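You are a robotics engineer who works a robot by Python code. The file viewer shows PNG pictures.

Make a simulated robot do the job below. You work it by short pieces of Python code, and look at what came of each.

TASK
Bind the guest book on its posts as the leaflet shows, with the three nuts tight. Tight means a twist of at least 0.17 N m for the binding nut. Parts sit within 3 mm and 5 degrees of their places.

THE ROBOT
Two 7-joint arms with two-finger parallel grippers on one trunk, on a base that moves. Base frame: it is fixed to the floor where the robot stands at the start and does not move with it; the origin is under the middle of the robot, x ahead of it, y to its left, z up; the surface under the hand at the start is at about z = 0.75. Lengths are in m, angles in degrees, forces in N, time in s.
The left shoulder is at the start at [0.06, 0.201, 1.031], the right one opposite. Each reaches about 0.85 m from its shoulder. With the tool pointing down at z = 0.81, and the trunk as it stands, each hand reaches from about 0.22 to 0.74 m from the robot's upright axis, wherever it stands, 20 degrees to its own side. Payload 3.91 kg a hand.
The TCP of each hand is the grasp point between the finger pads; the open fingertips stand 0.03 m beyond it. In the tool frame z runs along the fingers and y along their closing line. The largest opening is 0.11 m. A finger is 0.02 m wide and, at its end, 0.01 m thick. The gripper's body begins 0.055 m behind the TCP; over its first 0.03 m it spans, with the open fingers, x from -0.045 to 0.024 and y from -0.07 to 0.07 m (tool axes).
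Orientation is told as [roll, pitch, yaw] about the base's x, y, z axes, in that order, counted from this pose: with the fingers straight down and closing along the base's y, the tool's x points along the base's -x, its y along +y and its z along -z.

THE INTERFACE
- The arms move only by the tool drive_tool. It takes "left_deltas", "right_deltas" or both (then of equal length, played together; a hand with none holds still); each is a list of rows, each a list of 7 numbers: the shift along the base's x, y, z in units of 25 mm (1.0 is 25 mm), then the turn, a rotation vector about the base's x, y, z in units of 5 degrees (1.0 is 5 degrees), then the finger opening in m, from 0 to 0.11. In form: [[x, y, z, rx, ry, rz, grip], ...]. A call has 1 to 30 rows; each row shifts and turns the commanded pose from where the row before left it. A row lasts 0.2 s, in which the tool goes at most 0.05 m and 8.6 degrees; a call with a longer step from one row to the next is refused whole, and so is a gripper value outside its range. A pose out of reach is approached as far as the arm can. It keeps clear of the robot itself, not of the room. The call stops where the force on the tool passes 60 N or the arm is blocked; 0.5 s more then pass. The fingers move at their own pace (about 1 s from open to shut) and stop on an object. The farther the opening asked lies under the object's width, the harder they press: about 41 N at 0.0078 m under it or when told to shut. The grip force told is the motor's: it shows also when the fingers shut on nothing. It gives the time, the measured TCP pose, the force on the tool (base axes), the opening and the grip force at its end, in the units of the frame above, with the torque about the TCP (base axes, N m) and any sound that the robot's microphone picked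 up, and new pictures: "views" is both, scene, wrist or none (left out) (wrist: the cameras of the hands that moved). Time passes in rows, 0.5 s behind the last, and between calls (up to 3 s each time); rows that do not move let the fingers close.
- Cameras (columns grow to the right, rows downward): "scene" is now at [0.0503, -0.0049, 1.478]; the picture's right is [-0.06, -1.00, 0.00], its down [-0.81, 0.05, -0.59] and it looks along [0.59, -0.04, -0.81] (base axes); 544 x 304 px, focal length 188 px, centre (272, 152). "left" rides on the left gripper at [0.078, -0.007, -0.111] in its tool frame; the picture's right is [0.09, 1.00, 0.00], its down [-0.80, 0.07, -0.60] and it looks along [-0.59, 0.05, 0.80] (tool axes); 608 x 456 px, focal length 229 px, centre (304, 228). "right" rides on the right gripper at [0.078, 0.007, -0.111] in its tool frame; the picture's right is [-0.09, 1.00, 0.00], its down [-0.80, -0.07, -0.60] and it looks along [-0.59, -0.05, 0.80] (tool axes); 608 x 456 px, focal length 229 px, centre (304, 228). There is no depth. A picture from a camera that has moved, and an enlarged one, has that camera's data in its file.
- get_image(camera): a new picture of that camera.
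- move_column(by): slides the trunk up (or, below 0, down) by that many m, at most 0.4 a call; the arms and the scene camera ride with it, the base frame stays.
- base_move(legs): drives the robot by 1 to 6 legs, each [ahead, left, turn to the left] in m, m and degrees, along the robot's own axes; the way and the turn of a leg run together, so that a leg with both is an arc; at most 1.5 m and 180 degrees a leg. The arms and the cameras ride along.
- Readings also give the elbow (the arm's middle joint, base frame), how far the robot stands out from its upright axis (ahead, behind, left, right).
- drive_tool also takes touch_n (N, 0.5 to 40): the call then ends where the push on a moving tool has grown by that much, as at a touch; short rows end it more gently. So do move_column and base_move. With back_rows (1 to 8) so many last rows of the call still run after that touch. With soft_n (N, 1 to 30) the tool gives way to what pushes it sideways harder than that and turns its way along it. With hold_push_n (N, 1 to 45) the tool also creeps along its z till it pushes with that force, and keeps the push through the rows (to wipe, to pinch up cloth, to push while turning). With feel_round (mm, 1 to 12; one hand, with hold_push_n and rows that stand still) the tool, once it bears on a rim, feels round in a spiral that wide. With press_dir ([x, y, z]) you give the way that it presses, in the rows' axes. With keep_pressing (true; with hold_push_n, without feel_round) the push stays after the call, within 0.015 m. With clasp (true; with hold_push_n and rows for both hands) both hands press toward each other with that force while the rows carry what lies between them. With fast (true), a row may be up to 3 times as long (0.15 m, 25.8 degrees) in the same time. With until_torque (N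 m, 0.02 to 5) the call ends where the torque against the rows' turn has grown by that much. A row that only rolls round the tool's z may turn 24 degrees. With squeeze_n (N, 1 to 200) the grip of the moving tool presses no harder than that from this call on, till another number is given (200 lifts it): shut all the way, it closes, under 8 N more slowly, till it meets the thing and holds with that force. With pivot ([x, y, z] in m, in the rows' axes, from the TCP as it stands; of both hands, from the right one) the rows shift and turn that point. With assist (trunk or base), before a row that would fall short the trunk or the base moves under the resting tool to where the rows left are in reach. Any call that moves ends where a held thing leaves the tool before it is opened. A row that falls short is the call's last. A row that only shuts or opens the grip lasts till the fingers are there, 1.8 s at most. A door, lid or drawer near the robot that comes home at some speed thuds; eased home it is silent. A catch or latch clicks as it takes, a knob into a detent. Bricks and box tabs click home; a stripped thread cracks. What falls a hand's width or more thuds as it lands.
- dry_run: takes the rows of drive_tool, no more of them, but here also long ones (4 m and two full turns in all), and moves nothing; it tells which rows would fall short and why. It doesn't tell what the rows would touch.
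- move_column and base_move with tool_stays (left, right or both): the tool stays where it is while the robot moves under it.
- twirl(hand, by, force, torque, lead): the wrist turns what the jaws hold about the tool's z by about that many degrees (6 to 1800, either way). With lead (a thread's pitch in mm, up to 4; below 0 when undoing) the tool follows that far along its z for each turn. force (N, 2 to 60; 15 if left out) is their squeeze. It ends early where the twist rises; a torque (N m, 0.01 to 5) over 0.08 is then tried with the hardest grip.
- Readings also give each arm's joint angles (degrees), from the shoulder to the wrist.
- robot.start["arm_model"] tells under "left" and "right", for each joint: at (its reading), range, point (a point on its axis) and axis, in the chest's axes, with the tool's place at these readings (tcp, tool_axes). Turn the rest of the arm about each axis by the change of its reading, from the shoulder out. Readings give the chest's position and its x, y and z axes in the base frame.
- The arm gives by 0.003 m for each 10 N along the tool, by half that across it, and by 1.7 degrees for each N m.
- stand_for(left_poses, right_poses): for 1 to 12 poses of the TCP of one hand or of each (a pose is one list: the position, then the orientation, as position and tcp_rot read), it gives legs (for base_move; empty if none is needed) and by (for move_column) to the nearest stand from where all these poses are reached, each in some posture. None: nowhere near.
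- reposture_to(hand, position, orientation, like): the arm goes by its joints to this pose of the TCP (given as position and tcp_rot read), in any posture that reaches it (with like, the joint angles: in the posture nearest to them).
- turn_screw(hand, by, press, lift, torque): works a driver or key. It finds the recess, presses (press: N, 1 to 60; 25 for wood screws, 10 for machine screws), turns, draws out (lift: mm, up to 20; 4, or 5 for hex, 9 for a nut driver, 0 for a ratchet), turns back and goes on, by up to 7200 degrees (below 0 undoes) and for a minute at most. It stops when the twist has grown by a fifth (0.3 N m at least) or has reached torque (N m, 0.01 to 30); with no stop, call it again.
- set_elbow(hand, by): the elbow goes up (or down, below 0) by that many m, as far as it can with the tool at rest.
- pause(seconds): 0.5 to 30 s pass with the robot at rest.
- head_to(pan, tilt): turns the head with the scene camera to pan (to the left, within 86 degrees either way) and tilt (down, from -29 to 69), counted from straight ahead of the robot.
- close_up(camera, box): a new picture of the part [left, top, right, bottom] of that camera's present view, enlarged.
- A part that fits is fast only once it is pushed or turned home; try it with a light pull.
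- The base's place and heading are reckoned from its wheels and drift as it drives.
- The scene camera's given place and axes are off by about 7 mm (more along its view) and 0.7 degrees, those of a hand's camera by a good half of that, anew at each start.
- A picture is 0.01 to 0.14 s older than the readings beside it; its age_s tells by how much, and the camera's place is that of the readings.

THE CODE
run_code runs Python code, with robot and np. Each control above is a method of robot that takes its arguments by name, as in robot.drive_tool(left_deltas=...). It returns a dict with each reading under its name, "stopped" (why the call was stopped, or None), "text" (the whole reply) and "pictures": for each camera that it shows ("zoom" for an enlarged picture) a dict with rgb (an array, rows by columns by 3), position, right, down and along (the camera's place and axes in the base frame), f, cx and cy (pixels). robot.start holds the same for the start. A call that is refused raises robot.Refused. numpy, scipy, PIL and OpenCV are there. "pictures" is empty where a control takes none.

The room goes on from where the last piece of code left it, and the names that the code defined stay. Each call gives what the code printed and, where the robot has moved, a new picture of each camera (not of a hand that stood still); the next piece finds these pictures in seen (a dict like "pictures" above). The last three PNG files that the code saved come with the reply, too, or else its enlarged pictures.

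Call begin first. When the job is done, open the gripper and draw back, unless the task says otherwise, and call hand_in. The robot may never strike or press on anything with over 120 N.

Request:
begin()

```text
The code runs in /workdir/runs/start0.
clock: 0.0
left_position: [0.4053, 0.1858, 1.1003]
left_tcp_rot: [-0.1, 0.1, -0.1]
left_ft_force: [-0.4, 0.2, 0.4]
left_torque: [0.0, -0.01, -0.03]
left_finger_gap: 0.1101
left_grip_force: 0.0
left_joint angles: [-17.5, 10.1, 0.1, 95.0, -19.3, 81.7, 21.6]
left_elbow: [0.1166, 0.2964, 1.3505]
right_position: [0.4006, -0.1932, 1.0127]
right_tcp_rot: [-0.1, 0.1, 0.0]
right_ft_force: [-0.2, -0.8, 0.4]
right_torque: [0.02, -0.03, 0.01]
right_finger_gap: 0.11
right_grip_force: 0.1
right_joint angles: [-7.5, 13.2, 5.1, 106.9, -22.7, 66.3, 22.9]
right_elbow: [0.1352, -0.3064, 1.3467]
trunk travel left (down, up): [-0.475, 0.115]
robot x, y, heading: [-0.0016, -0.0036, 0.1]
stands out: [0.454, 0.287, 0.369, 0.374]
chest position: [0.0012, 0.0006, 1.0311]
chest axes: [[1.0, 0.0, -0.0014], [0.0, 1.0, 0.0], [0.0014, 0.0, 1.0]]
head pan, tilt: [-3.6, 53.7]
at 0 s; pictures: scene, right, left
```

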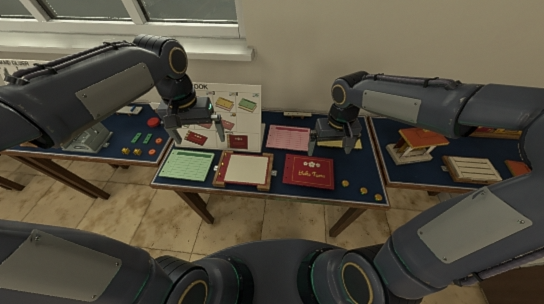

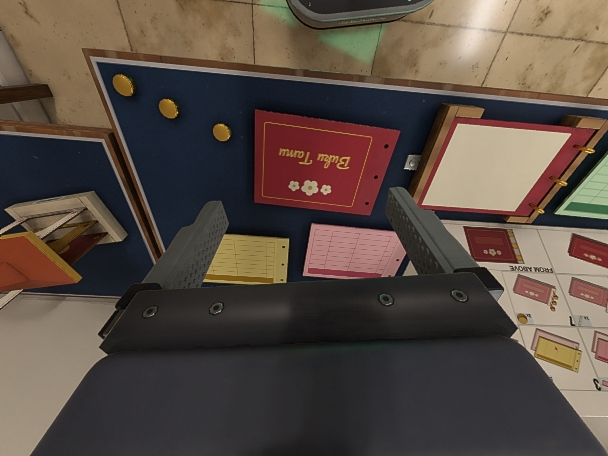

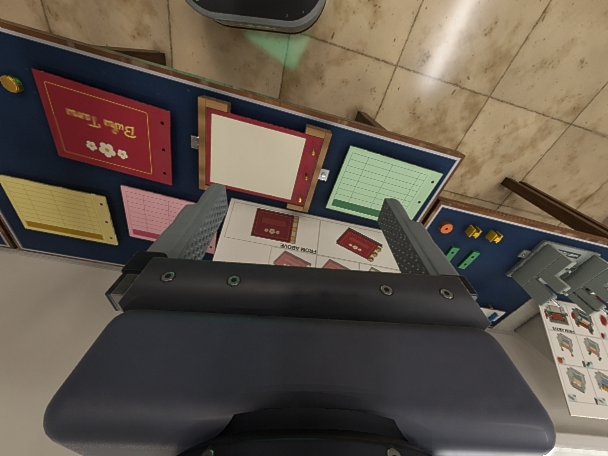

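```python
from PIL import Image
import json
print(robot.start.keys())
r=robot.close_up(camera="scene", box=[150,70,290,160])
print(r['text'])
Image.fromarray(r['pictures']['zoom']['rgb']).save('z1.png')
r=robot.close_up(camera="scene", box=[140,110,400,220])
Image.fromarray(r['pictures']['zoom']['rgb']).save('z2.png')
print(robot.start['arm_model'])
```

```text
dict_keys(['stopped', 'text', 'clock', 'left_position', 'left_tcp_rot', 'left_ft_force', 'left_torque', 'left_finger_gap', 'left_grip_force', 'left_joint angles', 'left_elbow', 'right_position', 'right_tcp_rot', 'right_ft_force', 'right_torque', 'right_finger_gap', 'right_grip_force', 'right_joint angles', 'right_elbow', 'trunk travel left (down, up)', 'robot x, y, heading', 'stands out', 'chest position', 'chest axes', 'head pan, tilt', 'pictures', 'arm_model'])
3.38 times; it has an f, cx and cy of its own
{'left': {'at': [-17.55, 10.09, 0.08, 94.97, -19.31, 81.71, 21.57], 'range': [[-129.0, 129.0], [-84.0, 118.0], [-147.0, 147.0], [2.0, 152.0], [-164.0, 164.0], [-115.0, 115.0], [-172.0, 172.0]], 'point': [[0.0587, 0.1462, -0.1509], [0.0585, 0.2014, 0.0003], [0.0753, 0.2306, 0.0959], [0.1145, 0.2988, 0.3191], [0.2064, 0.2625, 0.3049], [0.4017, 0.1853, 0.2747], [0.4018, 0.1853, 0.2047]], 'axis': [[-0.0014, 0.3429, 0.9394], [0.3019, 0.8957, -0.3265], [-0.1657, -0.288, -0.9432], [0.3033, 0.8952, -0.3266], [-0.9205, 0.3639, 0.1424], [0.3677, 0.9299, 0.0008], [-0.0019, -0.0001, 1.0]], 'slides': [False, False, False, False, False, False, False], 'tcp': [0.4021, 0.1853, 0.0697], 'tool_axes': [[-1.0, 0.0, -0.0019], [0.0, 1.0, 0.0001], [0.0019, 0.0001, -1.0]]}, 'right': {'at': [-7.48, 13.15, 5.09, 106.88, -22.72, 66.27, 22.86], 'range': [[-129.0, 129.0], [-84.0, 118.0], [-147.0, 147.0], [2.0, 152.0], [-164.0, 164.0], [-115.0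, 115.0], [-172.0, 172.0]], 'point': [[0.0587, -0.1462, -0.1509], [0.0585, -0.2014, 0.0003], [0.0813, -0.2324, 0.0941], [0.1343, -0.3048, 0.313], [0.2186, -0.2693, 0.273], [0.3977, -0.1938, 0.188], [0.3979, -0.1938, 0.118]], 'axis': [[0.0014, 0.3429, -0.9394], [-0.1307, 0.9314, 0.3398], [0.2243, -0.306, 0.9252], [-0.216, 0.9102, 0.3534], [0.8443, 0.3559, -0.4007], [-0.3887, 0.9214, -0.0005], [0.0019, 0.0002, -1.0]], 'slides': [False, False, False, False, False, False, False], 'tcp': [0.3981, -0.1937, -0.017], 'tool_axes': [[-1.0, -0.0002, -0.0019], [-0.0002, 1.0, 0.0002], [0.0019, 0.0002, -1.0]]}}
at 0 s; pictures: z1.png, z2.png
```

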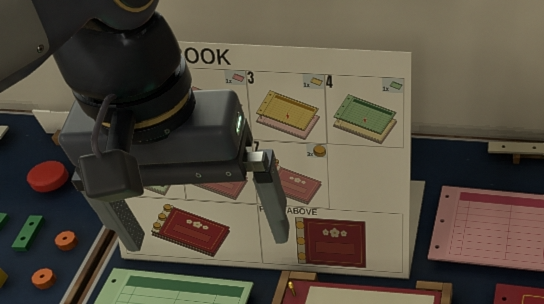

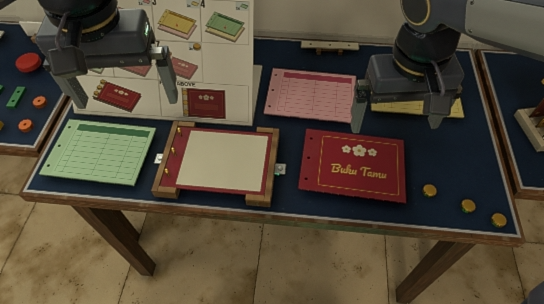

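```python
from scipy.spatial.transform import Rotation as Rot
np.set_printoptions(precision=4, suppress=True)
R0=np.array([[-1,0,0],[0,1,0],[0,0,-1.]])
def rpy2R(rpy): return Rot.from_euler('xyz',rpy,degrees=True).as_matrix()@R0
def R2rpy(R): return Rot.from_matrix(R@R0.T).as_euler('xyz',degrees=True)
S={'last':robot.start}
def upd(r):
    S['last']=r; return r
def pos(h): return np.array(S['last'][h+'_position'])
def rot(h): return rpy2R(S['last'][h+'_tcp_rot'])
G={'left':0.11,'right':0.11}
def brief(r,hs=('left','right')):
    for h in hs:
        print(h,'p',r[h+'_position'],'rot',r[h+'_tcp_rot'],'F',r[h+'_ft_force'],'T',r[h+'_torque'],'gap',r[h+'_finger_gap'],'gf',r[h+'_grip_force'])
    if r['stopped']: print('STOPPED',r['stopped'])
def rows_to(h,p=None,R=None,g=None,step=0.03,astep=7,n=None,p0=None,Rs=None):
    p0=pos(h) if p0 is None else np.array(p0); Rs=rot(h) if Rs is None else Rs
    p=p0 if p is None else np.array(p,float)
    R=Rs if R is None else R
    g=G[h] if g is None else g
    d=p-p0; rv=Rot.from_matrix(R@Rs.T).as_rotvec(degrees=True)
    if n is None: n=int(max(1,np.ceil(np.linalg.norm(d)/step),np.ceil(np.linalg.norm(rv)/astep)))
    return [list(map(float,list(d/n/0.025)+list(rv/n/5)+[g])) for i in range(n)]
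def drive(h,rows,**k):
    out=None
    for i in range(0,len(rows),30):
        out=upd(robot.drive_tool(**{h+'_deltas':rows[i:i+30]},**k))
        G[h]=rows[min(i+29,len(rows)-1)][6]
        if out['stopped']: break
    return out
def goto(h,p=None,rpy=None,g=None,R=None,step=0.03,astep=7,n=None,quiet=False,**k):
    if rpy is not None: R=rpy2R(rpy)
    r=drive(h,rows_to(h,p,R,g,step,astep,n),**k)
    if not quiet: brief(r,(h,))
    return r
def save(pic,name,scale=1):
    im=Image.fromarray(pic['rgb'])
    if scale!=1: im=im.resize((int(im.width*scale),int(im.height*scale)),Image.LANCZOS)
    im.save(name)
def zoom(cam,box,name=None,scale=1):
    r=robot.close_up(camera=cam,box=[int(b) for b in box]); p=r['pictures']['zoom']
    if name: save(p,name,scale)
    return p
def ray(p,u,v):
    d=np.array(p['along'])+np.array(p['right'])*(u-p['cx'])/p['f']+np.array(p['down'])*(v-p['cy'])/p['f']
    return np.array(p['position']),d/np.linalg.norm(d)
def onz(p,u,v,z):
    o,d=ray(p,u,v); return o+d*(z-o[2])/d[2]
def proj(p,X):
    d=np.array(X)-np.array(p['position']); z=d@np.array(p['along'])
    return np.array([p['cx']+p['f']*(d@np.array(p['right']))/z,p['cy']+p['f']*(d@np.array(p['down']))/z])
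def tri(obs):
    A=np.zeros((3,3));b=np.zeros(3)
    for p,u,v in obs:
        o,d=ray(p,u,v);M=np.eye(3)-np.outer(d,d);A+=M;b+=M@o
    X=np.linalg.solve(A,b)
    return X,[np.round(proj(p,X)-[u,v],1) for p,u,v in obs]
P0=robot.start['pictures']
goto('left',[0.38,0.45,1.10])
goto('right',[0.36,-0.45,1.10])
r=robot.get_image(camera='scene'); Ps=r['pictures']['scene']
zl=zoom('scene',[165,75,275,160],'z1.png',2)
print(zl['rgb'].shape)
```

```text
left p [0.3766, 0.4486, 1.0988] rot [-0.1, 0.1, -0.1] F [0.8, -0.2, -0.3] T [-0.01, -0.01, 0.03] gap 0.1101 gf 0.0
right p [0.3606, -0.4509, 1.1025] rot [-0.1, 0.1, 0.0] F [0.1, 0.4, -0.2] T [0.05, 0.01, 0.05] gap 0.11 gf 0.0
(304, 544, 3)
at 6 s; pictures: scene, right, left, z1.png
```

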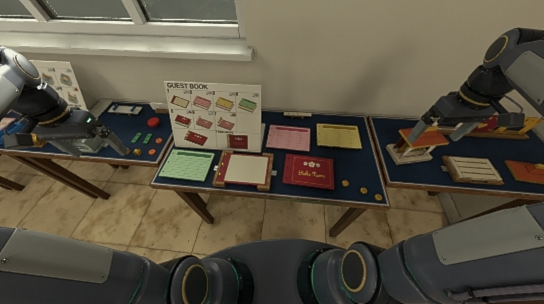

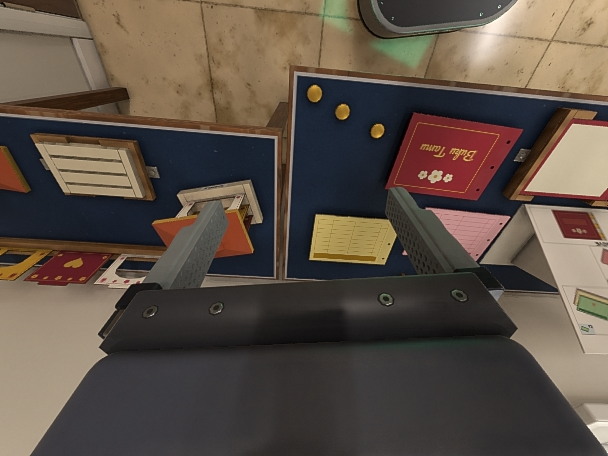

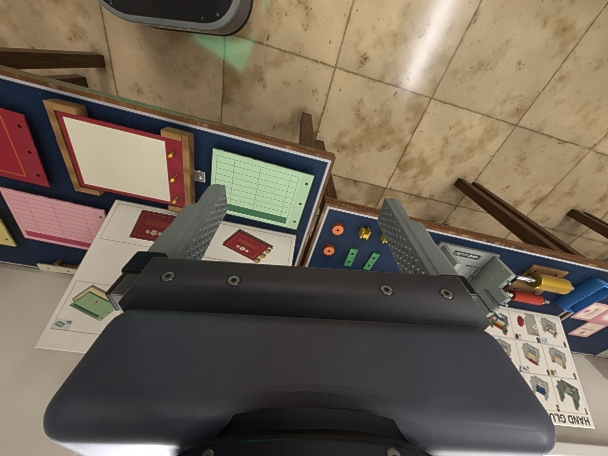

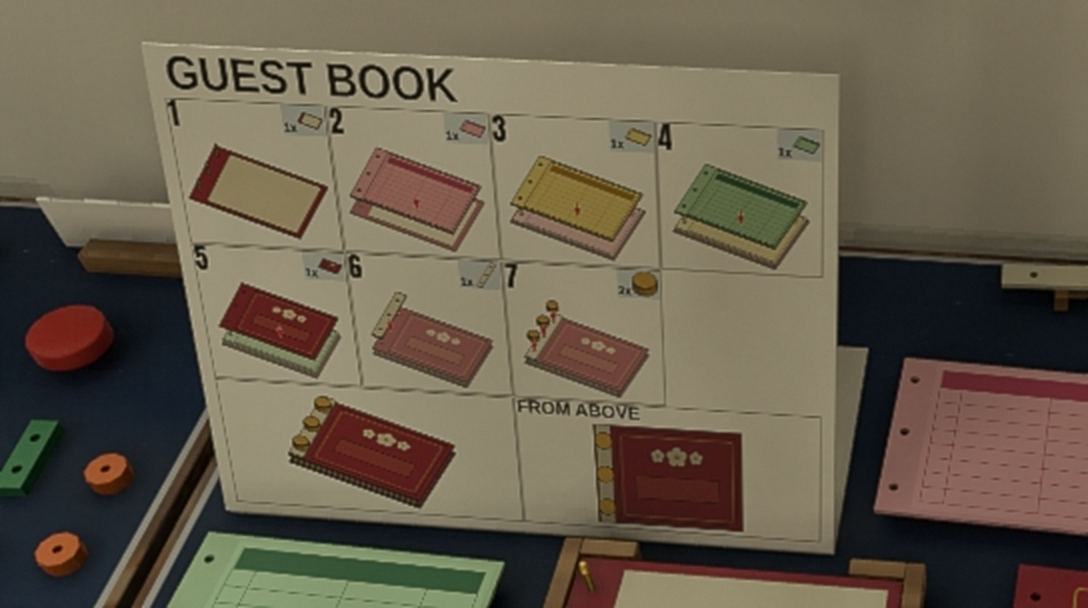

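```python
zoom('scene',[166,88,220,122],'z1.png',2)
zoom('scene',[195,105,255,150],'z2.png',2)
zoom('scene',[260,100,370,160],'z3.png',2);
```

```text
at 6 s; pictures: z1.png, z2.png, z3.png
```

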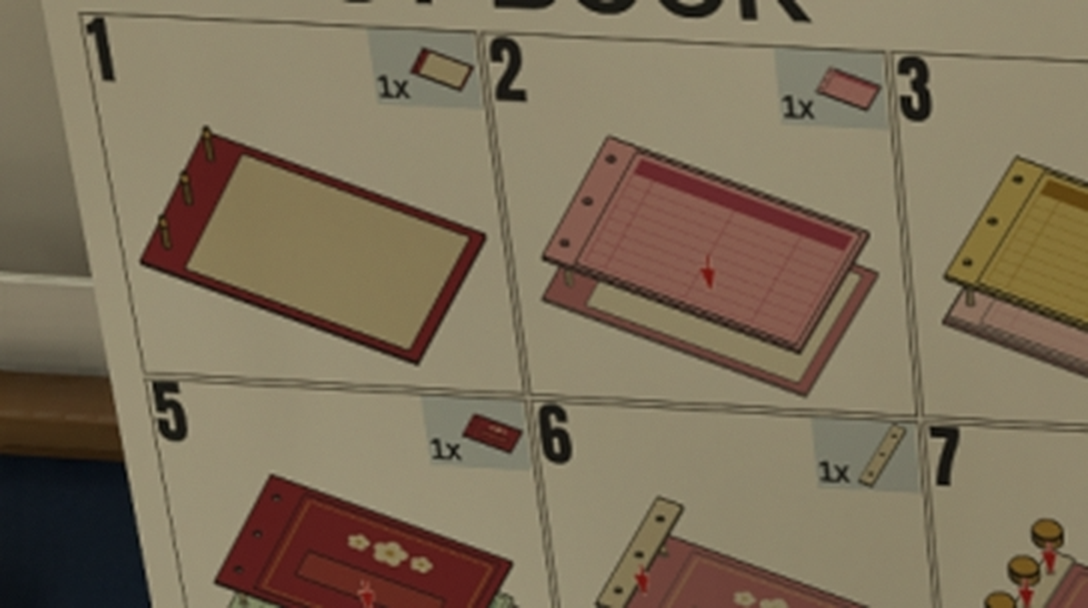

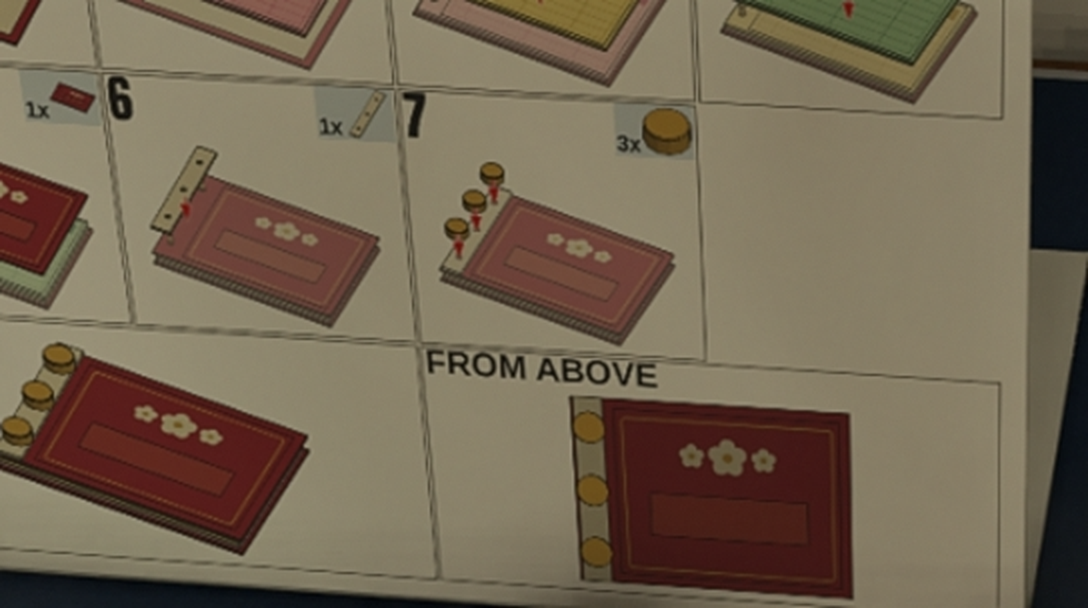

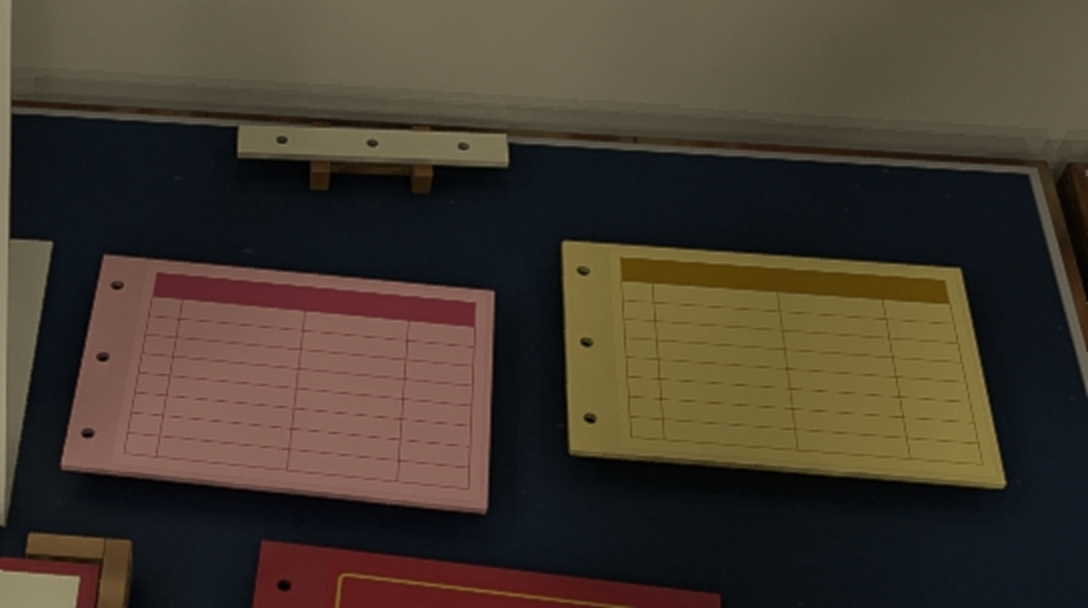

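```python
zoom('scene',[150,140,290,200],'z1.png',2)
zoom('scene',[275,145,395,210],'z2.png',2)
zoom('scene',[275,105,325,130],'z3.png',2);
```

```text
at 6 s; pictures: z1.png, z2.png, z3.png
```

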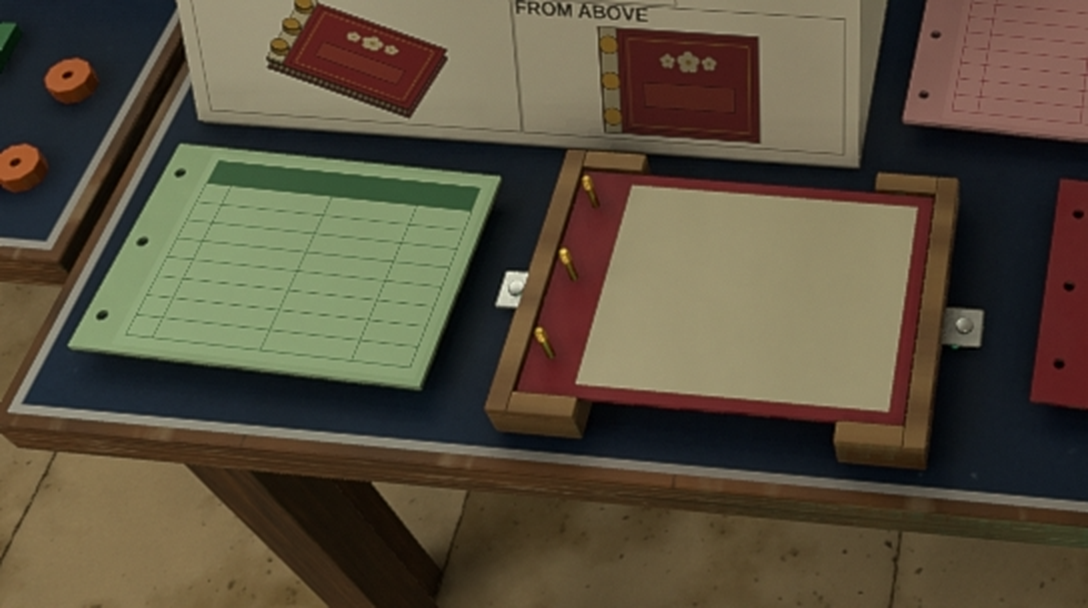

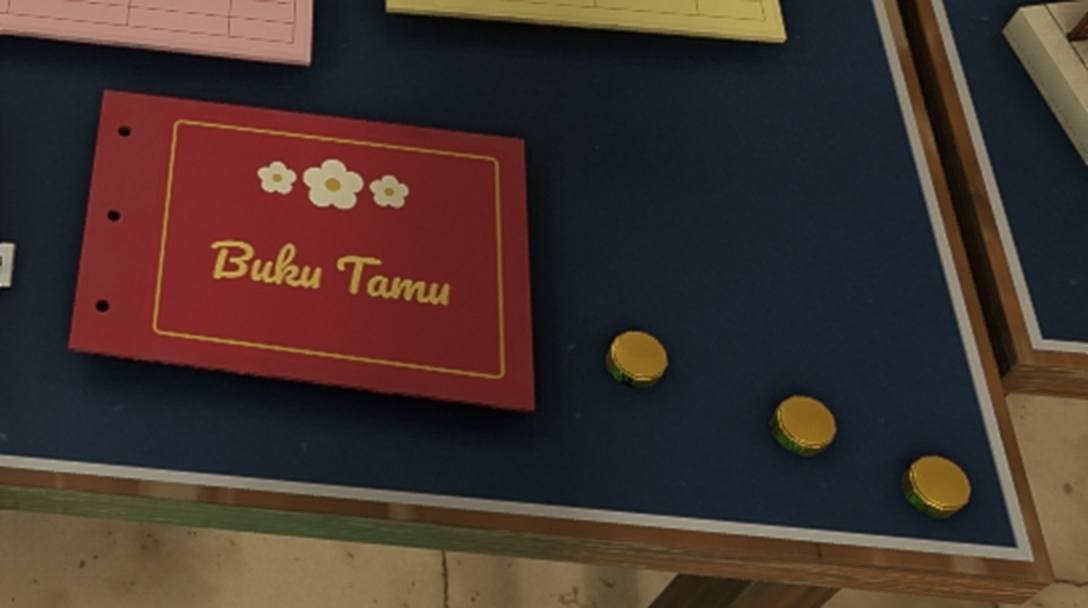

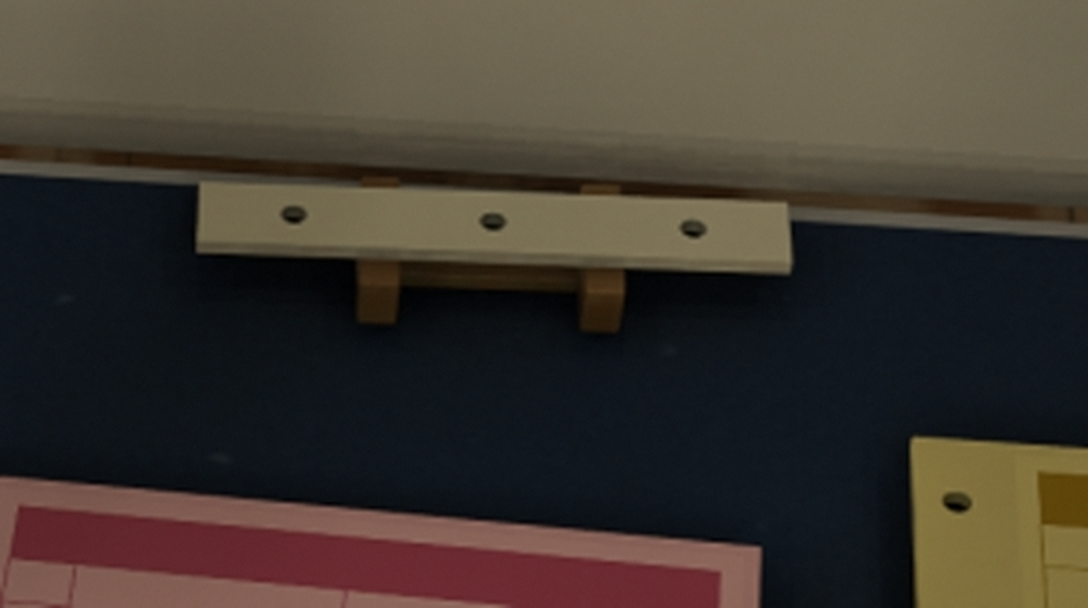

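```python
def Z(box,cam='scene'): return zoom(cam,box)
za=Z([150,140,290,200]); zb=Z([275,145,395,210]); zc=Z([260,100,370,160])
def show(n,p,pts,z):
    X=np.array([onz(p,u/2,v/2,z) for u,v in pts]); print(n); print(X)
    print(' d',np.linalg.norm(np.roll(X,-1,0)-X,axis=1))
show('green',za,[(181,144),(501,176),(421,385),(69,346)],0.775)
show('greenh',za,[(180,173),(142,241),(102,315)],0.775)
show('back',za,[(582,170),(934,197),(905,425),(516,392)],0.77)
show('posts',za,[(596,207),(575,279),(552,358)],0.77)
show('cover',zb,[(104,90),(525,139),(535,410),(69,348)],0.775)
show('coverh',zb,[(124,131),(113,215),(102,305)],0.775)
show('nuts',zb,[(637,355),(804,422),(937,483)],0.762)
show('pink',zc,[(104,254),(495,290),(487,509),(62,465)],0.775)
show('yellow',zc,[(562,240),(961,267),(1005,484),(569,452)],0.775)
show('strip',zc,[(238,126),(508,134),(509,163),(238,155)],0.775)
show('table',za,[(10,412),(1088,503)],0.75)
show('leaflet',za,[(198,122),(860,166)],0.75)
X,e=tri([(zb,637/2,355/2),(P0['right'],221,132),(seen['right'],377,130)]);print(X,e)
X,e=tri([(zb,535/2,410/2),(P0['right'],255,109),(seen['right'],413,112)]);print(X,e)
X,e=tri([(zb,69/2,348/2),(P0['right'],401,130),(seen['right'],523,129)]);print(X,e)
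X,e=tri([(zb,1033/2,560/2),(P0['right'],90,56),(seen['right'],295,72)]);print(X,e)
```

```text
green
[[0.608  0.4224 0.775 ]
 [0.5721 0.2276 0.775 ]
 [0.4354 0.2541 0.775 ]
 [0.4713 0.4493 0.775 ]]
 d [0.1981 0.1392 0.1985 0.1393]
greenh
[[0.5861 0.4177 0.775 ]
 [0.5385 0.4275 0.775 ]
 [0.4901 0.4368 0.775 ]]
 d [0.0486 0.0493 0.0979]
back
[[ 0.5772  0.1814  0.77  ]
 [ 0.5445 -0.0274  0.77  ]
 [ 0.3982 -0.0037  0.77  ]
 [ 0.4307  0.2043  0.77  ]]
 d [0.2114 0.1482 0.2106 0.1483]
posts
[[0.5497 0.171  0.77  ]
 [0.5005 0.1789 0.77  ]
 [0.4503 0.187  0.77  ]]
 d [0.0498 0.0509 0.1006]
cover
[[ 0.5494 -0.1027  0.775 ]
 [ 0.5066 -0.308   0.775 ]
 [ 0.3627 -0.2756  0.775 ]
 [ 0.4061 -0.0712  0.775 ]]
 d [0.2097 0.1475 0.209  0.1467]
coverh
[[ 0.5237 -0.11    0.775 ]
 [ 0.4755 -0.0991  0.775 ]
 [ 0.4272 -0.0886  0.775 ]]
 d [0.0495 0.0494 0.0989]
nuts
[[ 0.3928 -0.3349  0.762 ]
 [ 0.3551 -0.4004  0.762 ]
 [ 0.323  -0.4489  0.762 ]]
 d [0.0756 0.0582 0.1337]
pink
[[ 0.7379 -0.0403  0.775 ]
 [ 0.6997 -0.2396  0.775 ]
 [ 0.5608 -0.2104  0.775 ]
 [ 0.5995 -0.0121  0.775 ]]
 d [0.203  0.1419 0.202  0.1412]
yellow
[[ 0.7331 -0.2813  0.775 ]
 [ 0.7009 -0.4844  0.775 ]
 [ 0.5602 -0.4585  0.775 ]
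 [ 0.5922 -0.2558  0.775 ]]
 d [0.2056 0.143  0.2052 0.1431]
strip
[[ 0.8314 -0.12    0.775 ]
 [ 0.8157 -0.2681  0.775 ]
 [ 0.7927 -0.2644  0.775 ]
 [ 0.8082 -0.1177  0.775 ]]
 d [0.1489 0.0232 0.1475 0.0233]
table
[[ 0.4464  0.4858  0.75  ]
 [ 0.357  -0.098   0.75  ]]
 d [0.5905 0.5905]
leaflet
[[0.6448 0.4312 0.75  ]
 [0.5846 0.0161 0.75  ]]
 d [0.4195 0.4195]
[ 0.3957 -0.3218  0.77  ] [array([-12.1,  -6.1]), array([-6.4, -2.4]), array([-0.8, -1.7])]
[ 0.3689 -0.2649  0.7781] [array([-12.7,  -7.2]), array([-7.2, -2.8]), array([-0.3, -2.2])]
[ 0.4117 -0.0652  0.7833] [array([-6.7, -9.3]), array([-5.9, -2.8]), array([ 2.4, -2.8])]
[ 0.2942 -0.4652  0.7583] [array([-18.6,  -6.6]), array([-8.4, -2.9]), array([-3.5, -3.2])]
at 6 s; pictures: 015_zoom.png, 016_zoom.png, 017_zoom.png
```

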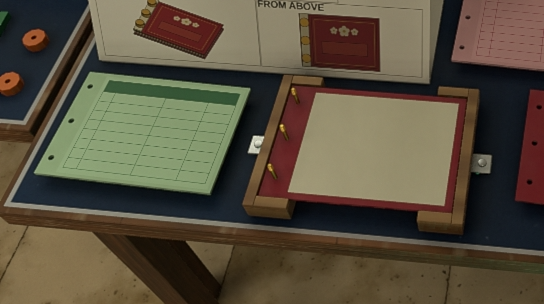

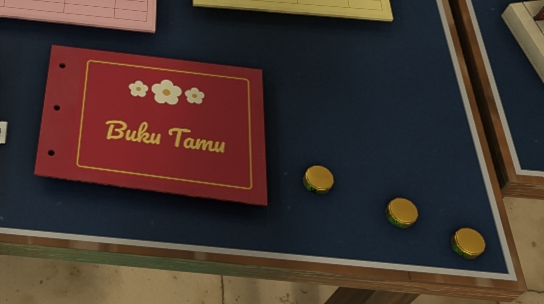

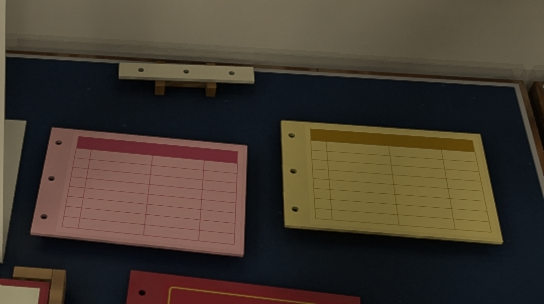

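```python
def dry(h,p=None,rpy=None,R=None,**k):
    if rpy is not None: R=rpy2R(rpy)
    rows=rows_to(h,p,R,**k)
    r=robot.dry_run(**{h+'_deltas':rows}); print(r['text']); return r
dry('right',[0.42,-0.36,0.87],[0,-60,15])
```

```text
every row is in reach
at 6 s; pictures: scene
```

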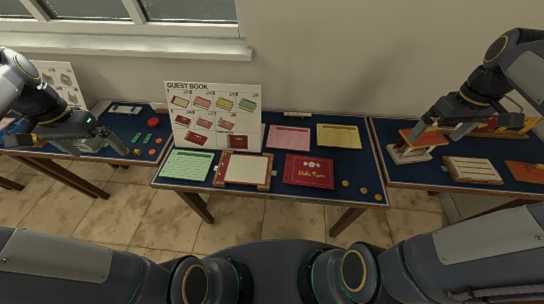

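```python
goto('right',[0.42,-0.36,0.95],[0,-60,15])
r=goto('right',[0.40,-0.36,0.86],[0,-60,15])
print(r['text'])
def img(c): return robot.get_image(camera=c)['pictures'][c]
def flip(p,name,scale=2):
    im=Image.fromarray(p['rgb'][::-1,::-1].copy()); im=im.resize((int(im.width*scale),int(im.height*scale)),Image.LANCZOS); im.save(name)
p=img('right'); flip(p,'z1.png'); print(p['position'])
```

```text
right p [0.419, -0.3606, 0.9493] rot [-0.1, -60.1, 15.3] F [0.4, 0.2, -1.6] T [0.04, 0.02, -0.02] gap 0.11 gf 0.1
right p [0.3999, -0.3569, 0.859] rot [0.0, -60.0, 14.8] F [0.7, 0.1, 0.4] T [-0.02, 0.02, -0.02] gap 0.11 gf 0.0
clock: 9.9
left_position: [0.3765, 0.4481, 1.0991]
left_tcp_rot: [-0.1, 0.1, -0.1]
left_ft_force: [1.0, 0.1, 0.7]
left_torque: [0.0, -0.06, 0.01]
left_finger_gap: 0.1101
left_grip_force: 0.1
left_joint angles: [7.3, 5.7, -18.1, 83.3, -16.5, 82.8, -24.2]
left_elbow: [0.093, 0.3213, 1.3477]
right_position: [0.3999, -0.3569, 0.859]
right_tcp_rot: [0.0, -60.0, 14.8]
right_ft_force: [0.7, 0.1, 0.4]
right_torque: [-0.02, 0.02, -0.02]
right_finger_gap: 0.11
right_grip_force: 0.0
right_joint angles: [21.9, 33.5, -35.0, 131.0, 113.0, 63.3, -172.5]
right_elbow: [0.234, -0.3641, 1.2715]
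right joints allow a turn about the tool's z of: [360.0, 0.0]
trunk travel left (down, up): [-0.475, 0.115]
robot x, y, heading: [-0.0016, -0.0036, 0.1]
stands out: [0.446, 0.287, 0.518, 0.456]
chest position: [0.0013, 0.0009, 1.0294]
chest axes: [[1.0, 0.0, -0.0013], [0.0, 1.0, 0.0], [0.0013, 0.0, 1.0]]
head pan, tilt: [-3.6, 53.7]
[ 0.2687 -0.3844  0.8463]
at 10 s; pictures: scene, right, z1.png
```

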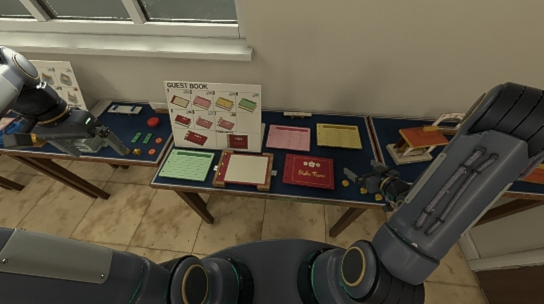

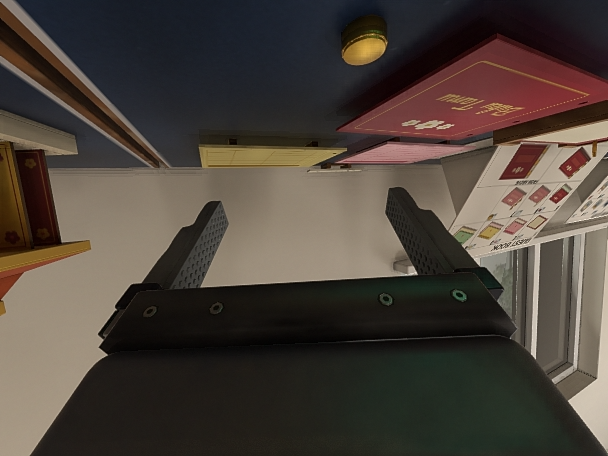

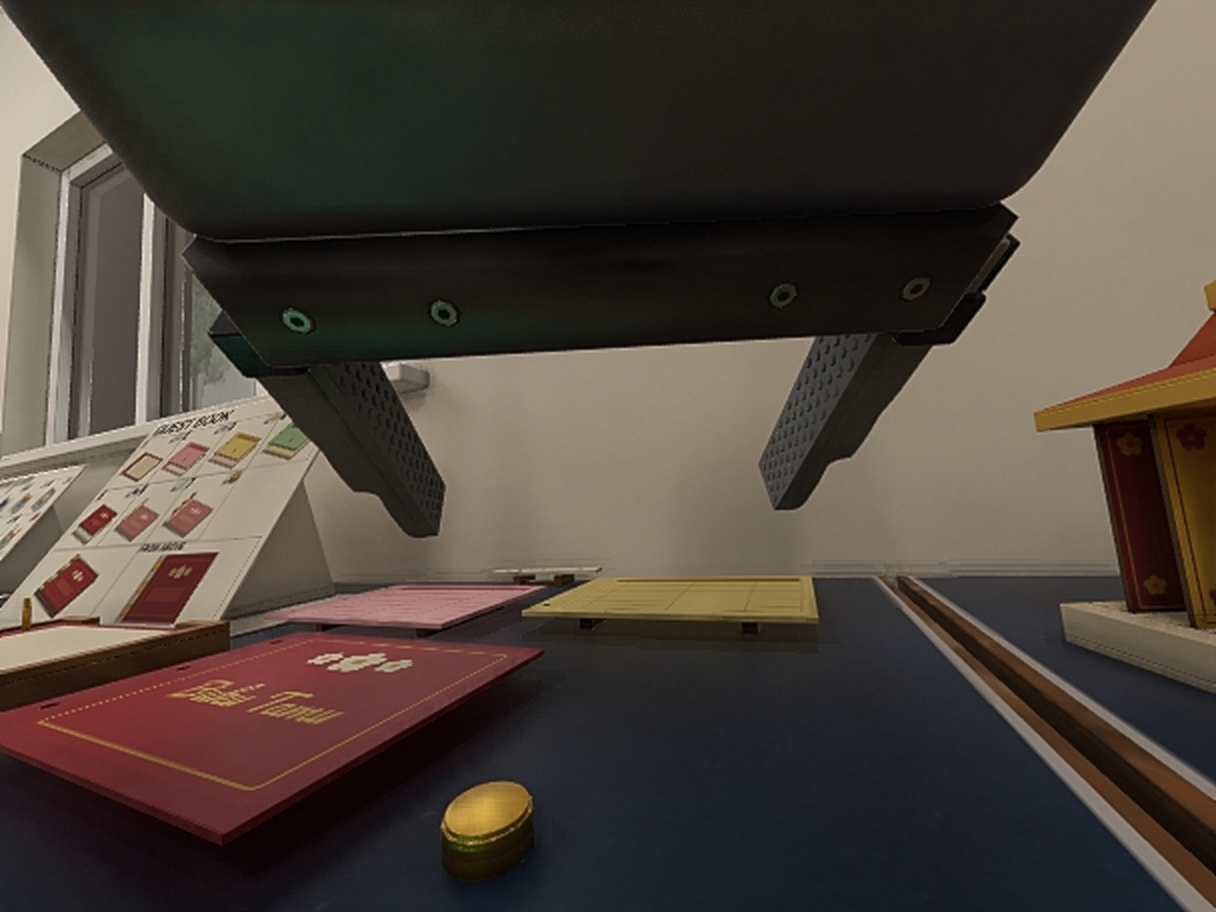

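```python
Plow=p
a=zoom('right',[190,110,370,200]); flip(a,'z1.png')
b=zoom('right',[310,110,490,200]); flip(b,'z2.png')
c=zoom('right',[440,20,608,170]); flip(c,'z3.png')
print(a['rgb'].shape,a['f'],a['cx'],a['cy'])
```

```text
(456, 608, 3) 773.4 385.1 474.6
at 10 s; pictures: z1.png, z2.png, z3.png
```

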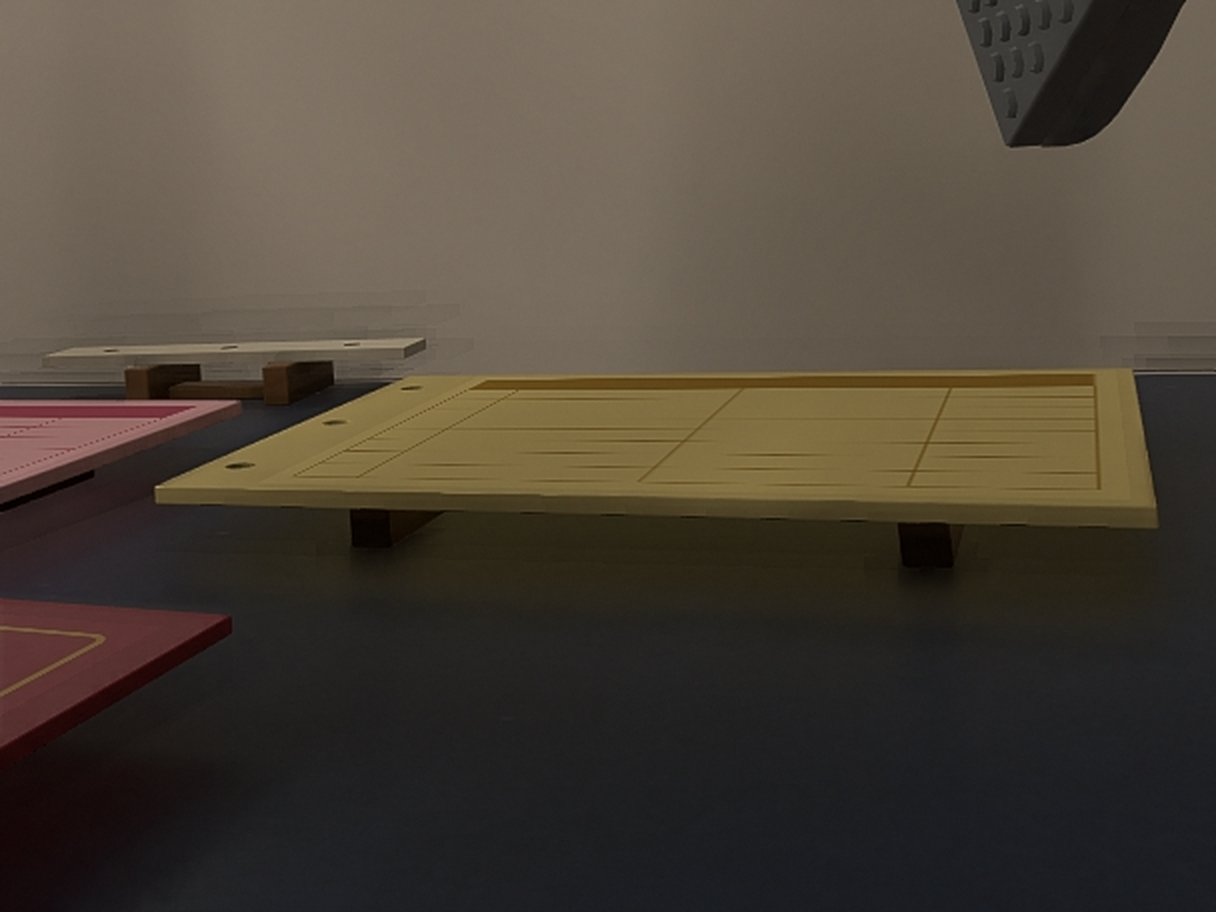

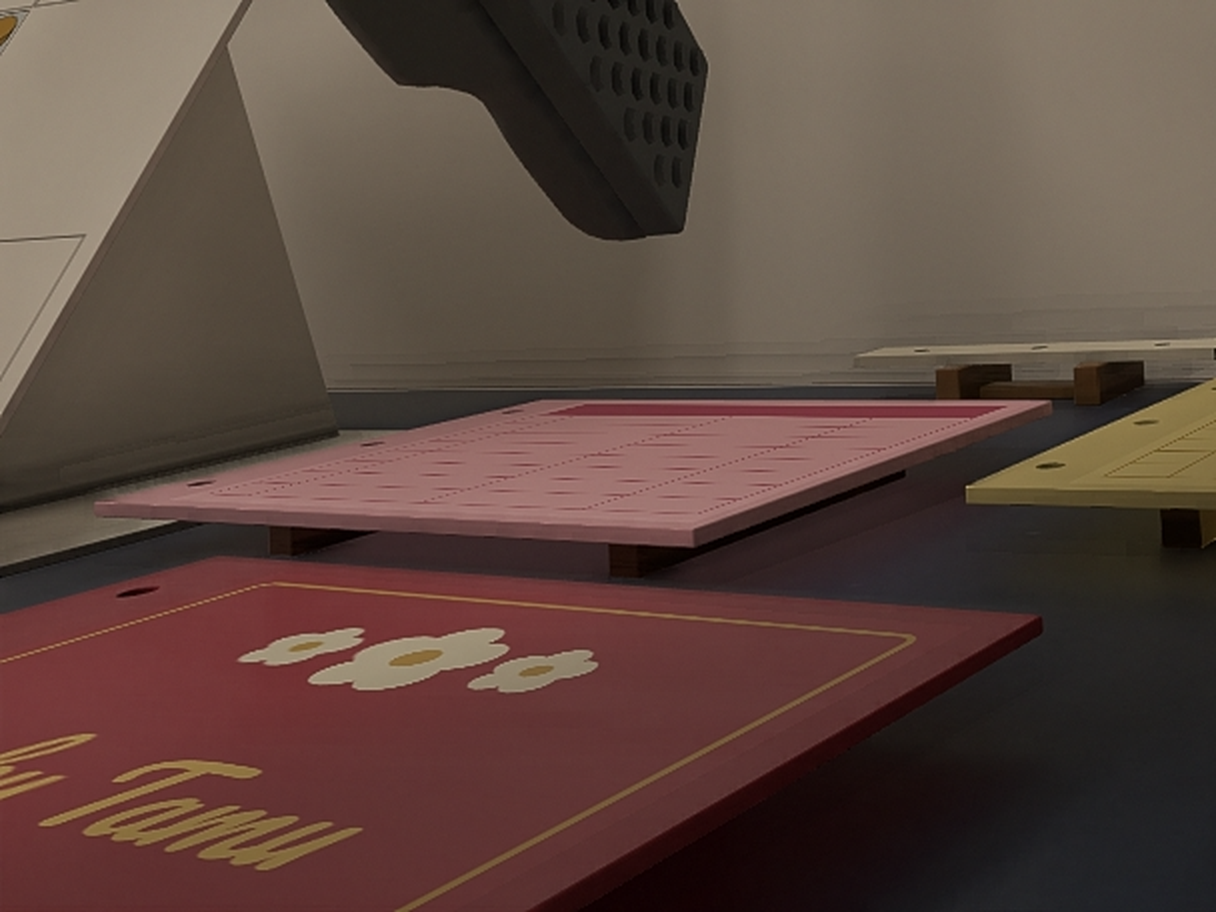

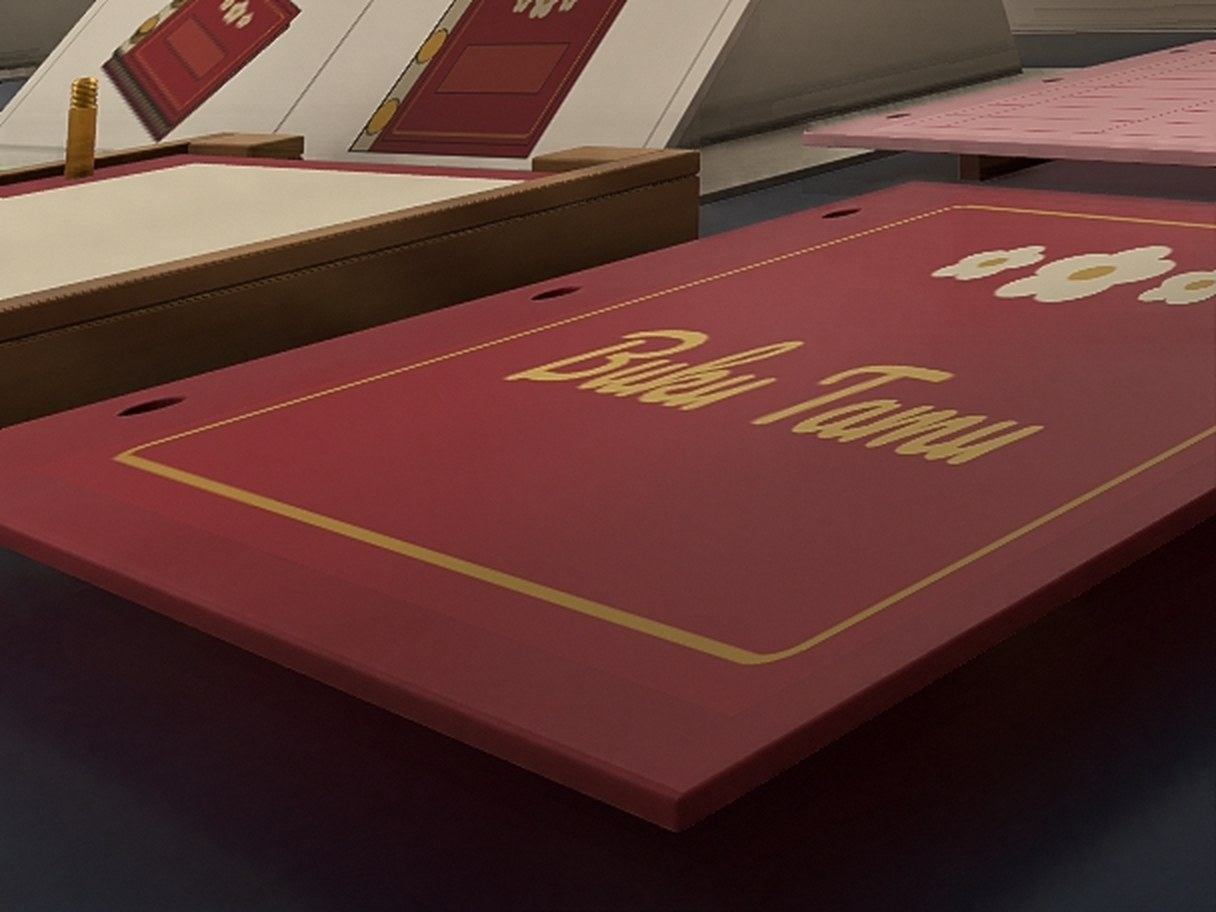

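```python
goto('right',[0.42,-0.34,1.0],[0,-60,15])
r=upd(robot.reposture_to(hand='right',position=[0.42,-0.25,1.0],orientation=[0,0,0],like=[-7.5,13.2,5.1,106.9,-22.7,66.3,22.9]))
print(r['text'])
```

```text
right p [0.4219, -0.3387, 1.0005] rot [-0.1, -59.9, 15.2] F [0.3, 0.3, -0.2] T [0.01, -0.03, 0.0] gap 0.11 gf 0.0
clock: 15.1
left_position: [0.3766, 0.4485, 1.0989]
left_tcp_rot: [-0.1, 0.1, -0.1]
left_ft_force: [-0.2, 0.7, 0.7]
left_torque: [0.02, 0.02, 0.0]
left_finger_gap: 0.1101
left_grip_force: 0.1
left_joint angles: [7.3, 5.7, -18.1, 83.5, -16.5, 82.6, -24.2]
left_elbow: [0.0903, 0.3204, 1.3483]
right_position: [0.42, -0.2508, 1.0013]
right_tcp_rot: [0.0, 0.0, 0.0]
right_ft_force: [-0.1, 0.4, -0.8]
right_torque: [0.02, -0.02, 0.0]
right_finger_gap: 0.11
right_grip_force: 0.1
right_joint angles: [-2.3, 14.2, -0.1, 103.8, -22.3, 64.5, 12.5]
right_elbow: [0.1416, -0.3116, 1.3404]
trunk travel left (down, up): [-0.475, 0.115]
robot x, y, heading: [-0.0016, -0.0036, 0.1]
stands out: [0.466, 0.287, 0.518, 0.376]
chest position: [0.0012, 0.0002, 1.0316]
chest axes: [[1.0, 0.0, -0.0014], [0.0, 1.0, -0.0003], [0.0014, 0.0003, 1.0]]
head pan, tilt: [-3.6, 53.7]
at 15 s; pictures: scene, right
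```

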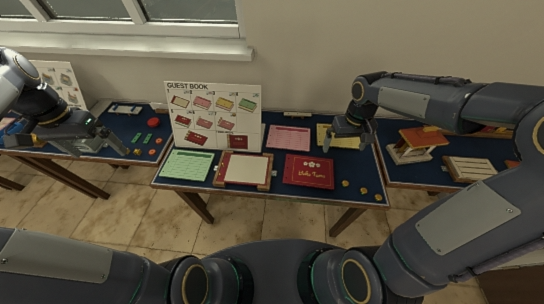

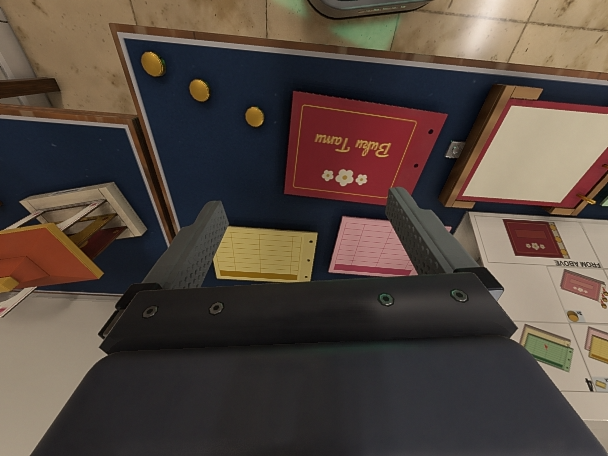

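```python
import cv2
def zat(cam,p,X,mag=6):
    uv=proj(p,X); H,W=p['rgb'].shape[:2]
    w,h=W/mag,H/mag
    l=int(round(np.clip(uv[0]-w/2,0,W-w-1))); t=int(round(np.clip(uv[1]-h/2,0,H-h-1)))
    return zoom(cam,[l,t,l+int(w),t+int(h)])
H0={'c0':[0.4272,-0.0886,.77],'c1':[0.4755,-0.0991,.77],'c2':[0.5237,-0.11,.77],
    'g0':[0.4901,0.4368,.77],'g1':[0.5385,0.4275,.77],'g2':[0.5861,0.4177,.77]}
for n,pts in (('p',[(87,433),(103,356),(117,285)]),('y',[(590,418),(587,342),(583,270)]),('s',[(463,146),(372,143),(281,140)])):
    for i,(u,v) in enumerate(pts): H0[n+str(i)]=list(onz(zc,u/2,v/2,0.775)*[1,1,0]+[0,0,.77])
p=img('right')
zs=[zat('right',p,H0[k]) for k in ('c1','p1','y1','s1')]
m=np.vstack([np.hstack([zs[0]['rgb'],zs[1]['rgb']]),np.hstack([zs[2]['rgb'],zs[3]['rgb']])]); Image.fromarray(m).save('z1.png')
for z,k in zip(zs,('c1','p1','y1','s1')): print(k,proj(z,H0[k]),z['f'],z['cx'],z['cy'])
print({k:v for k,v in p.items() if k!='rgb'})
```

```text
c1 [303.6547 227.954 ] 1373.8 -311.0 654.0
p1 [306.9516 227.6823] 1373.8 -401.0 102.0
y1 [306.9826 227.1987] 1373.8 331.0 66.0
s1 [303.1094 225.47  ] 1373.8 73.0 -198.0
{'position': array([ 0.3427, -0.2427,  1.1119]), 'right': array([0.0893, 0.996 , 0.0003]), 'down': array([ 0.8008, -0.072 ,  0.5946]), 'along': array([ 0.5922, -0.0528, -0.804 ]), 'f': 229.0, 'cx': 304.0, 'cy': 228.0, 'age_s': 0.022}
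at 15 s; pictures: z1.png
```

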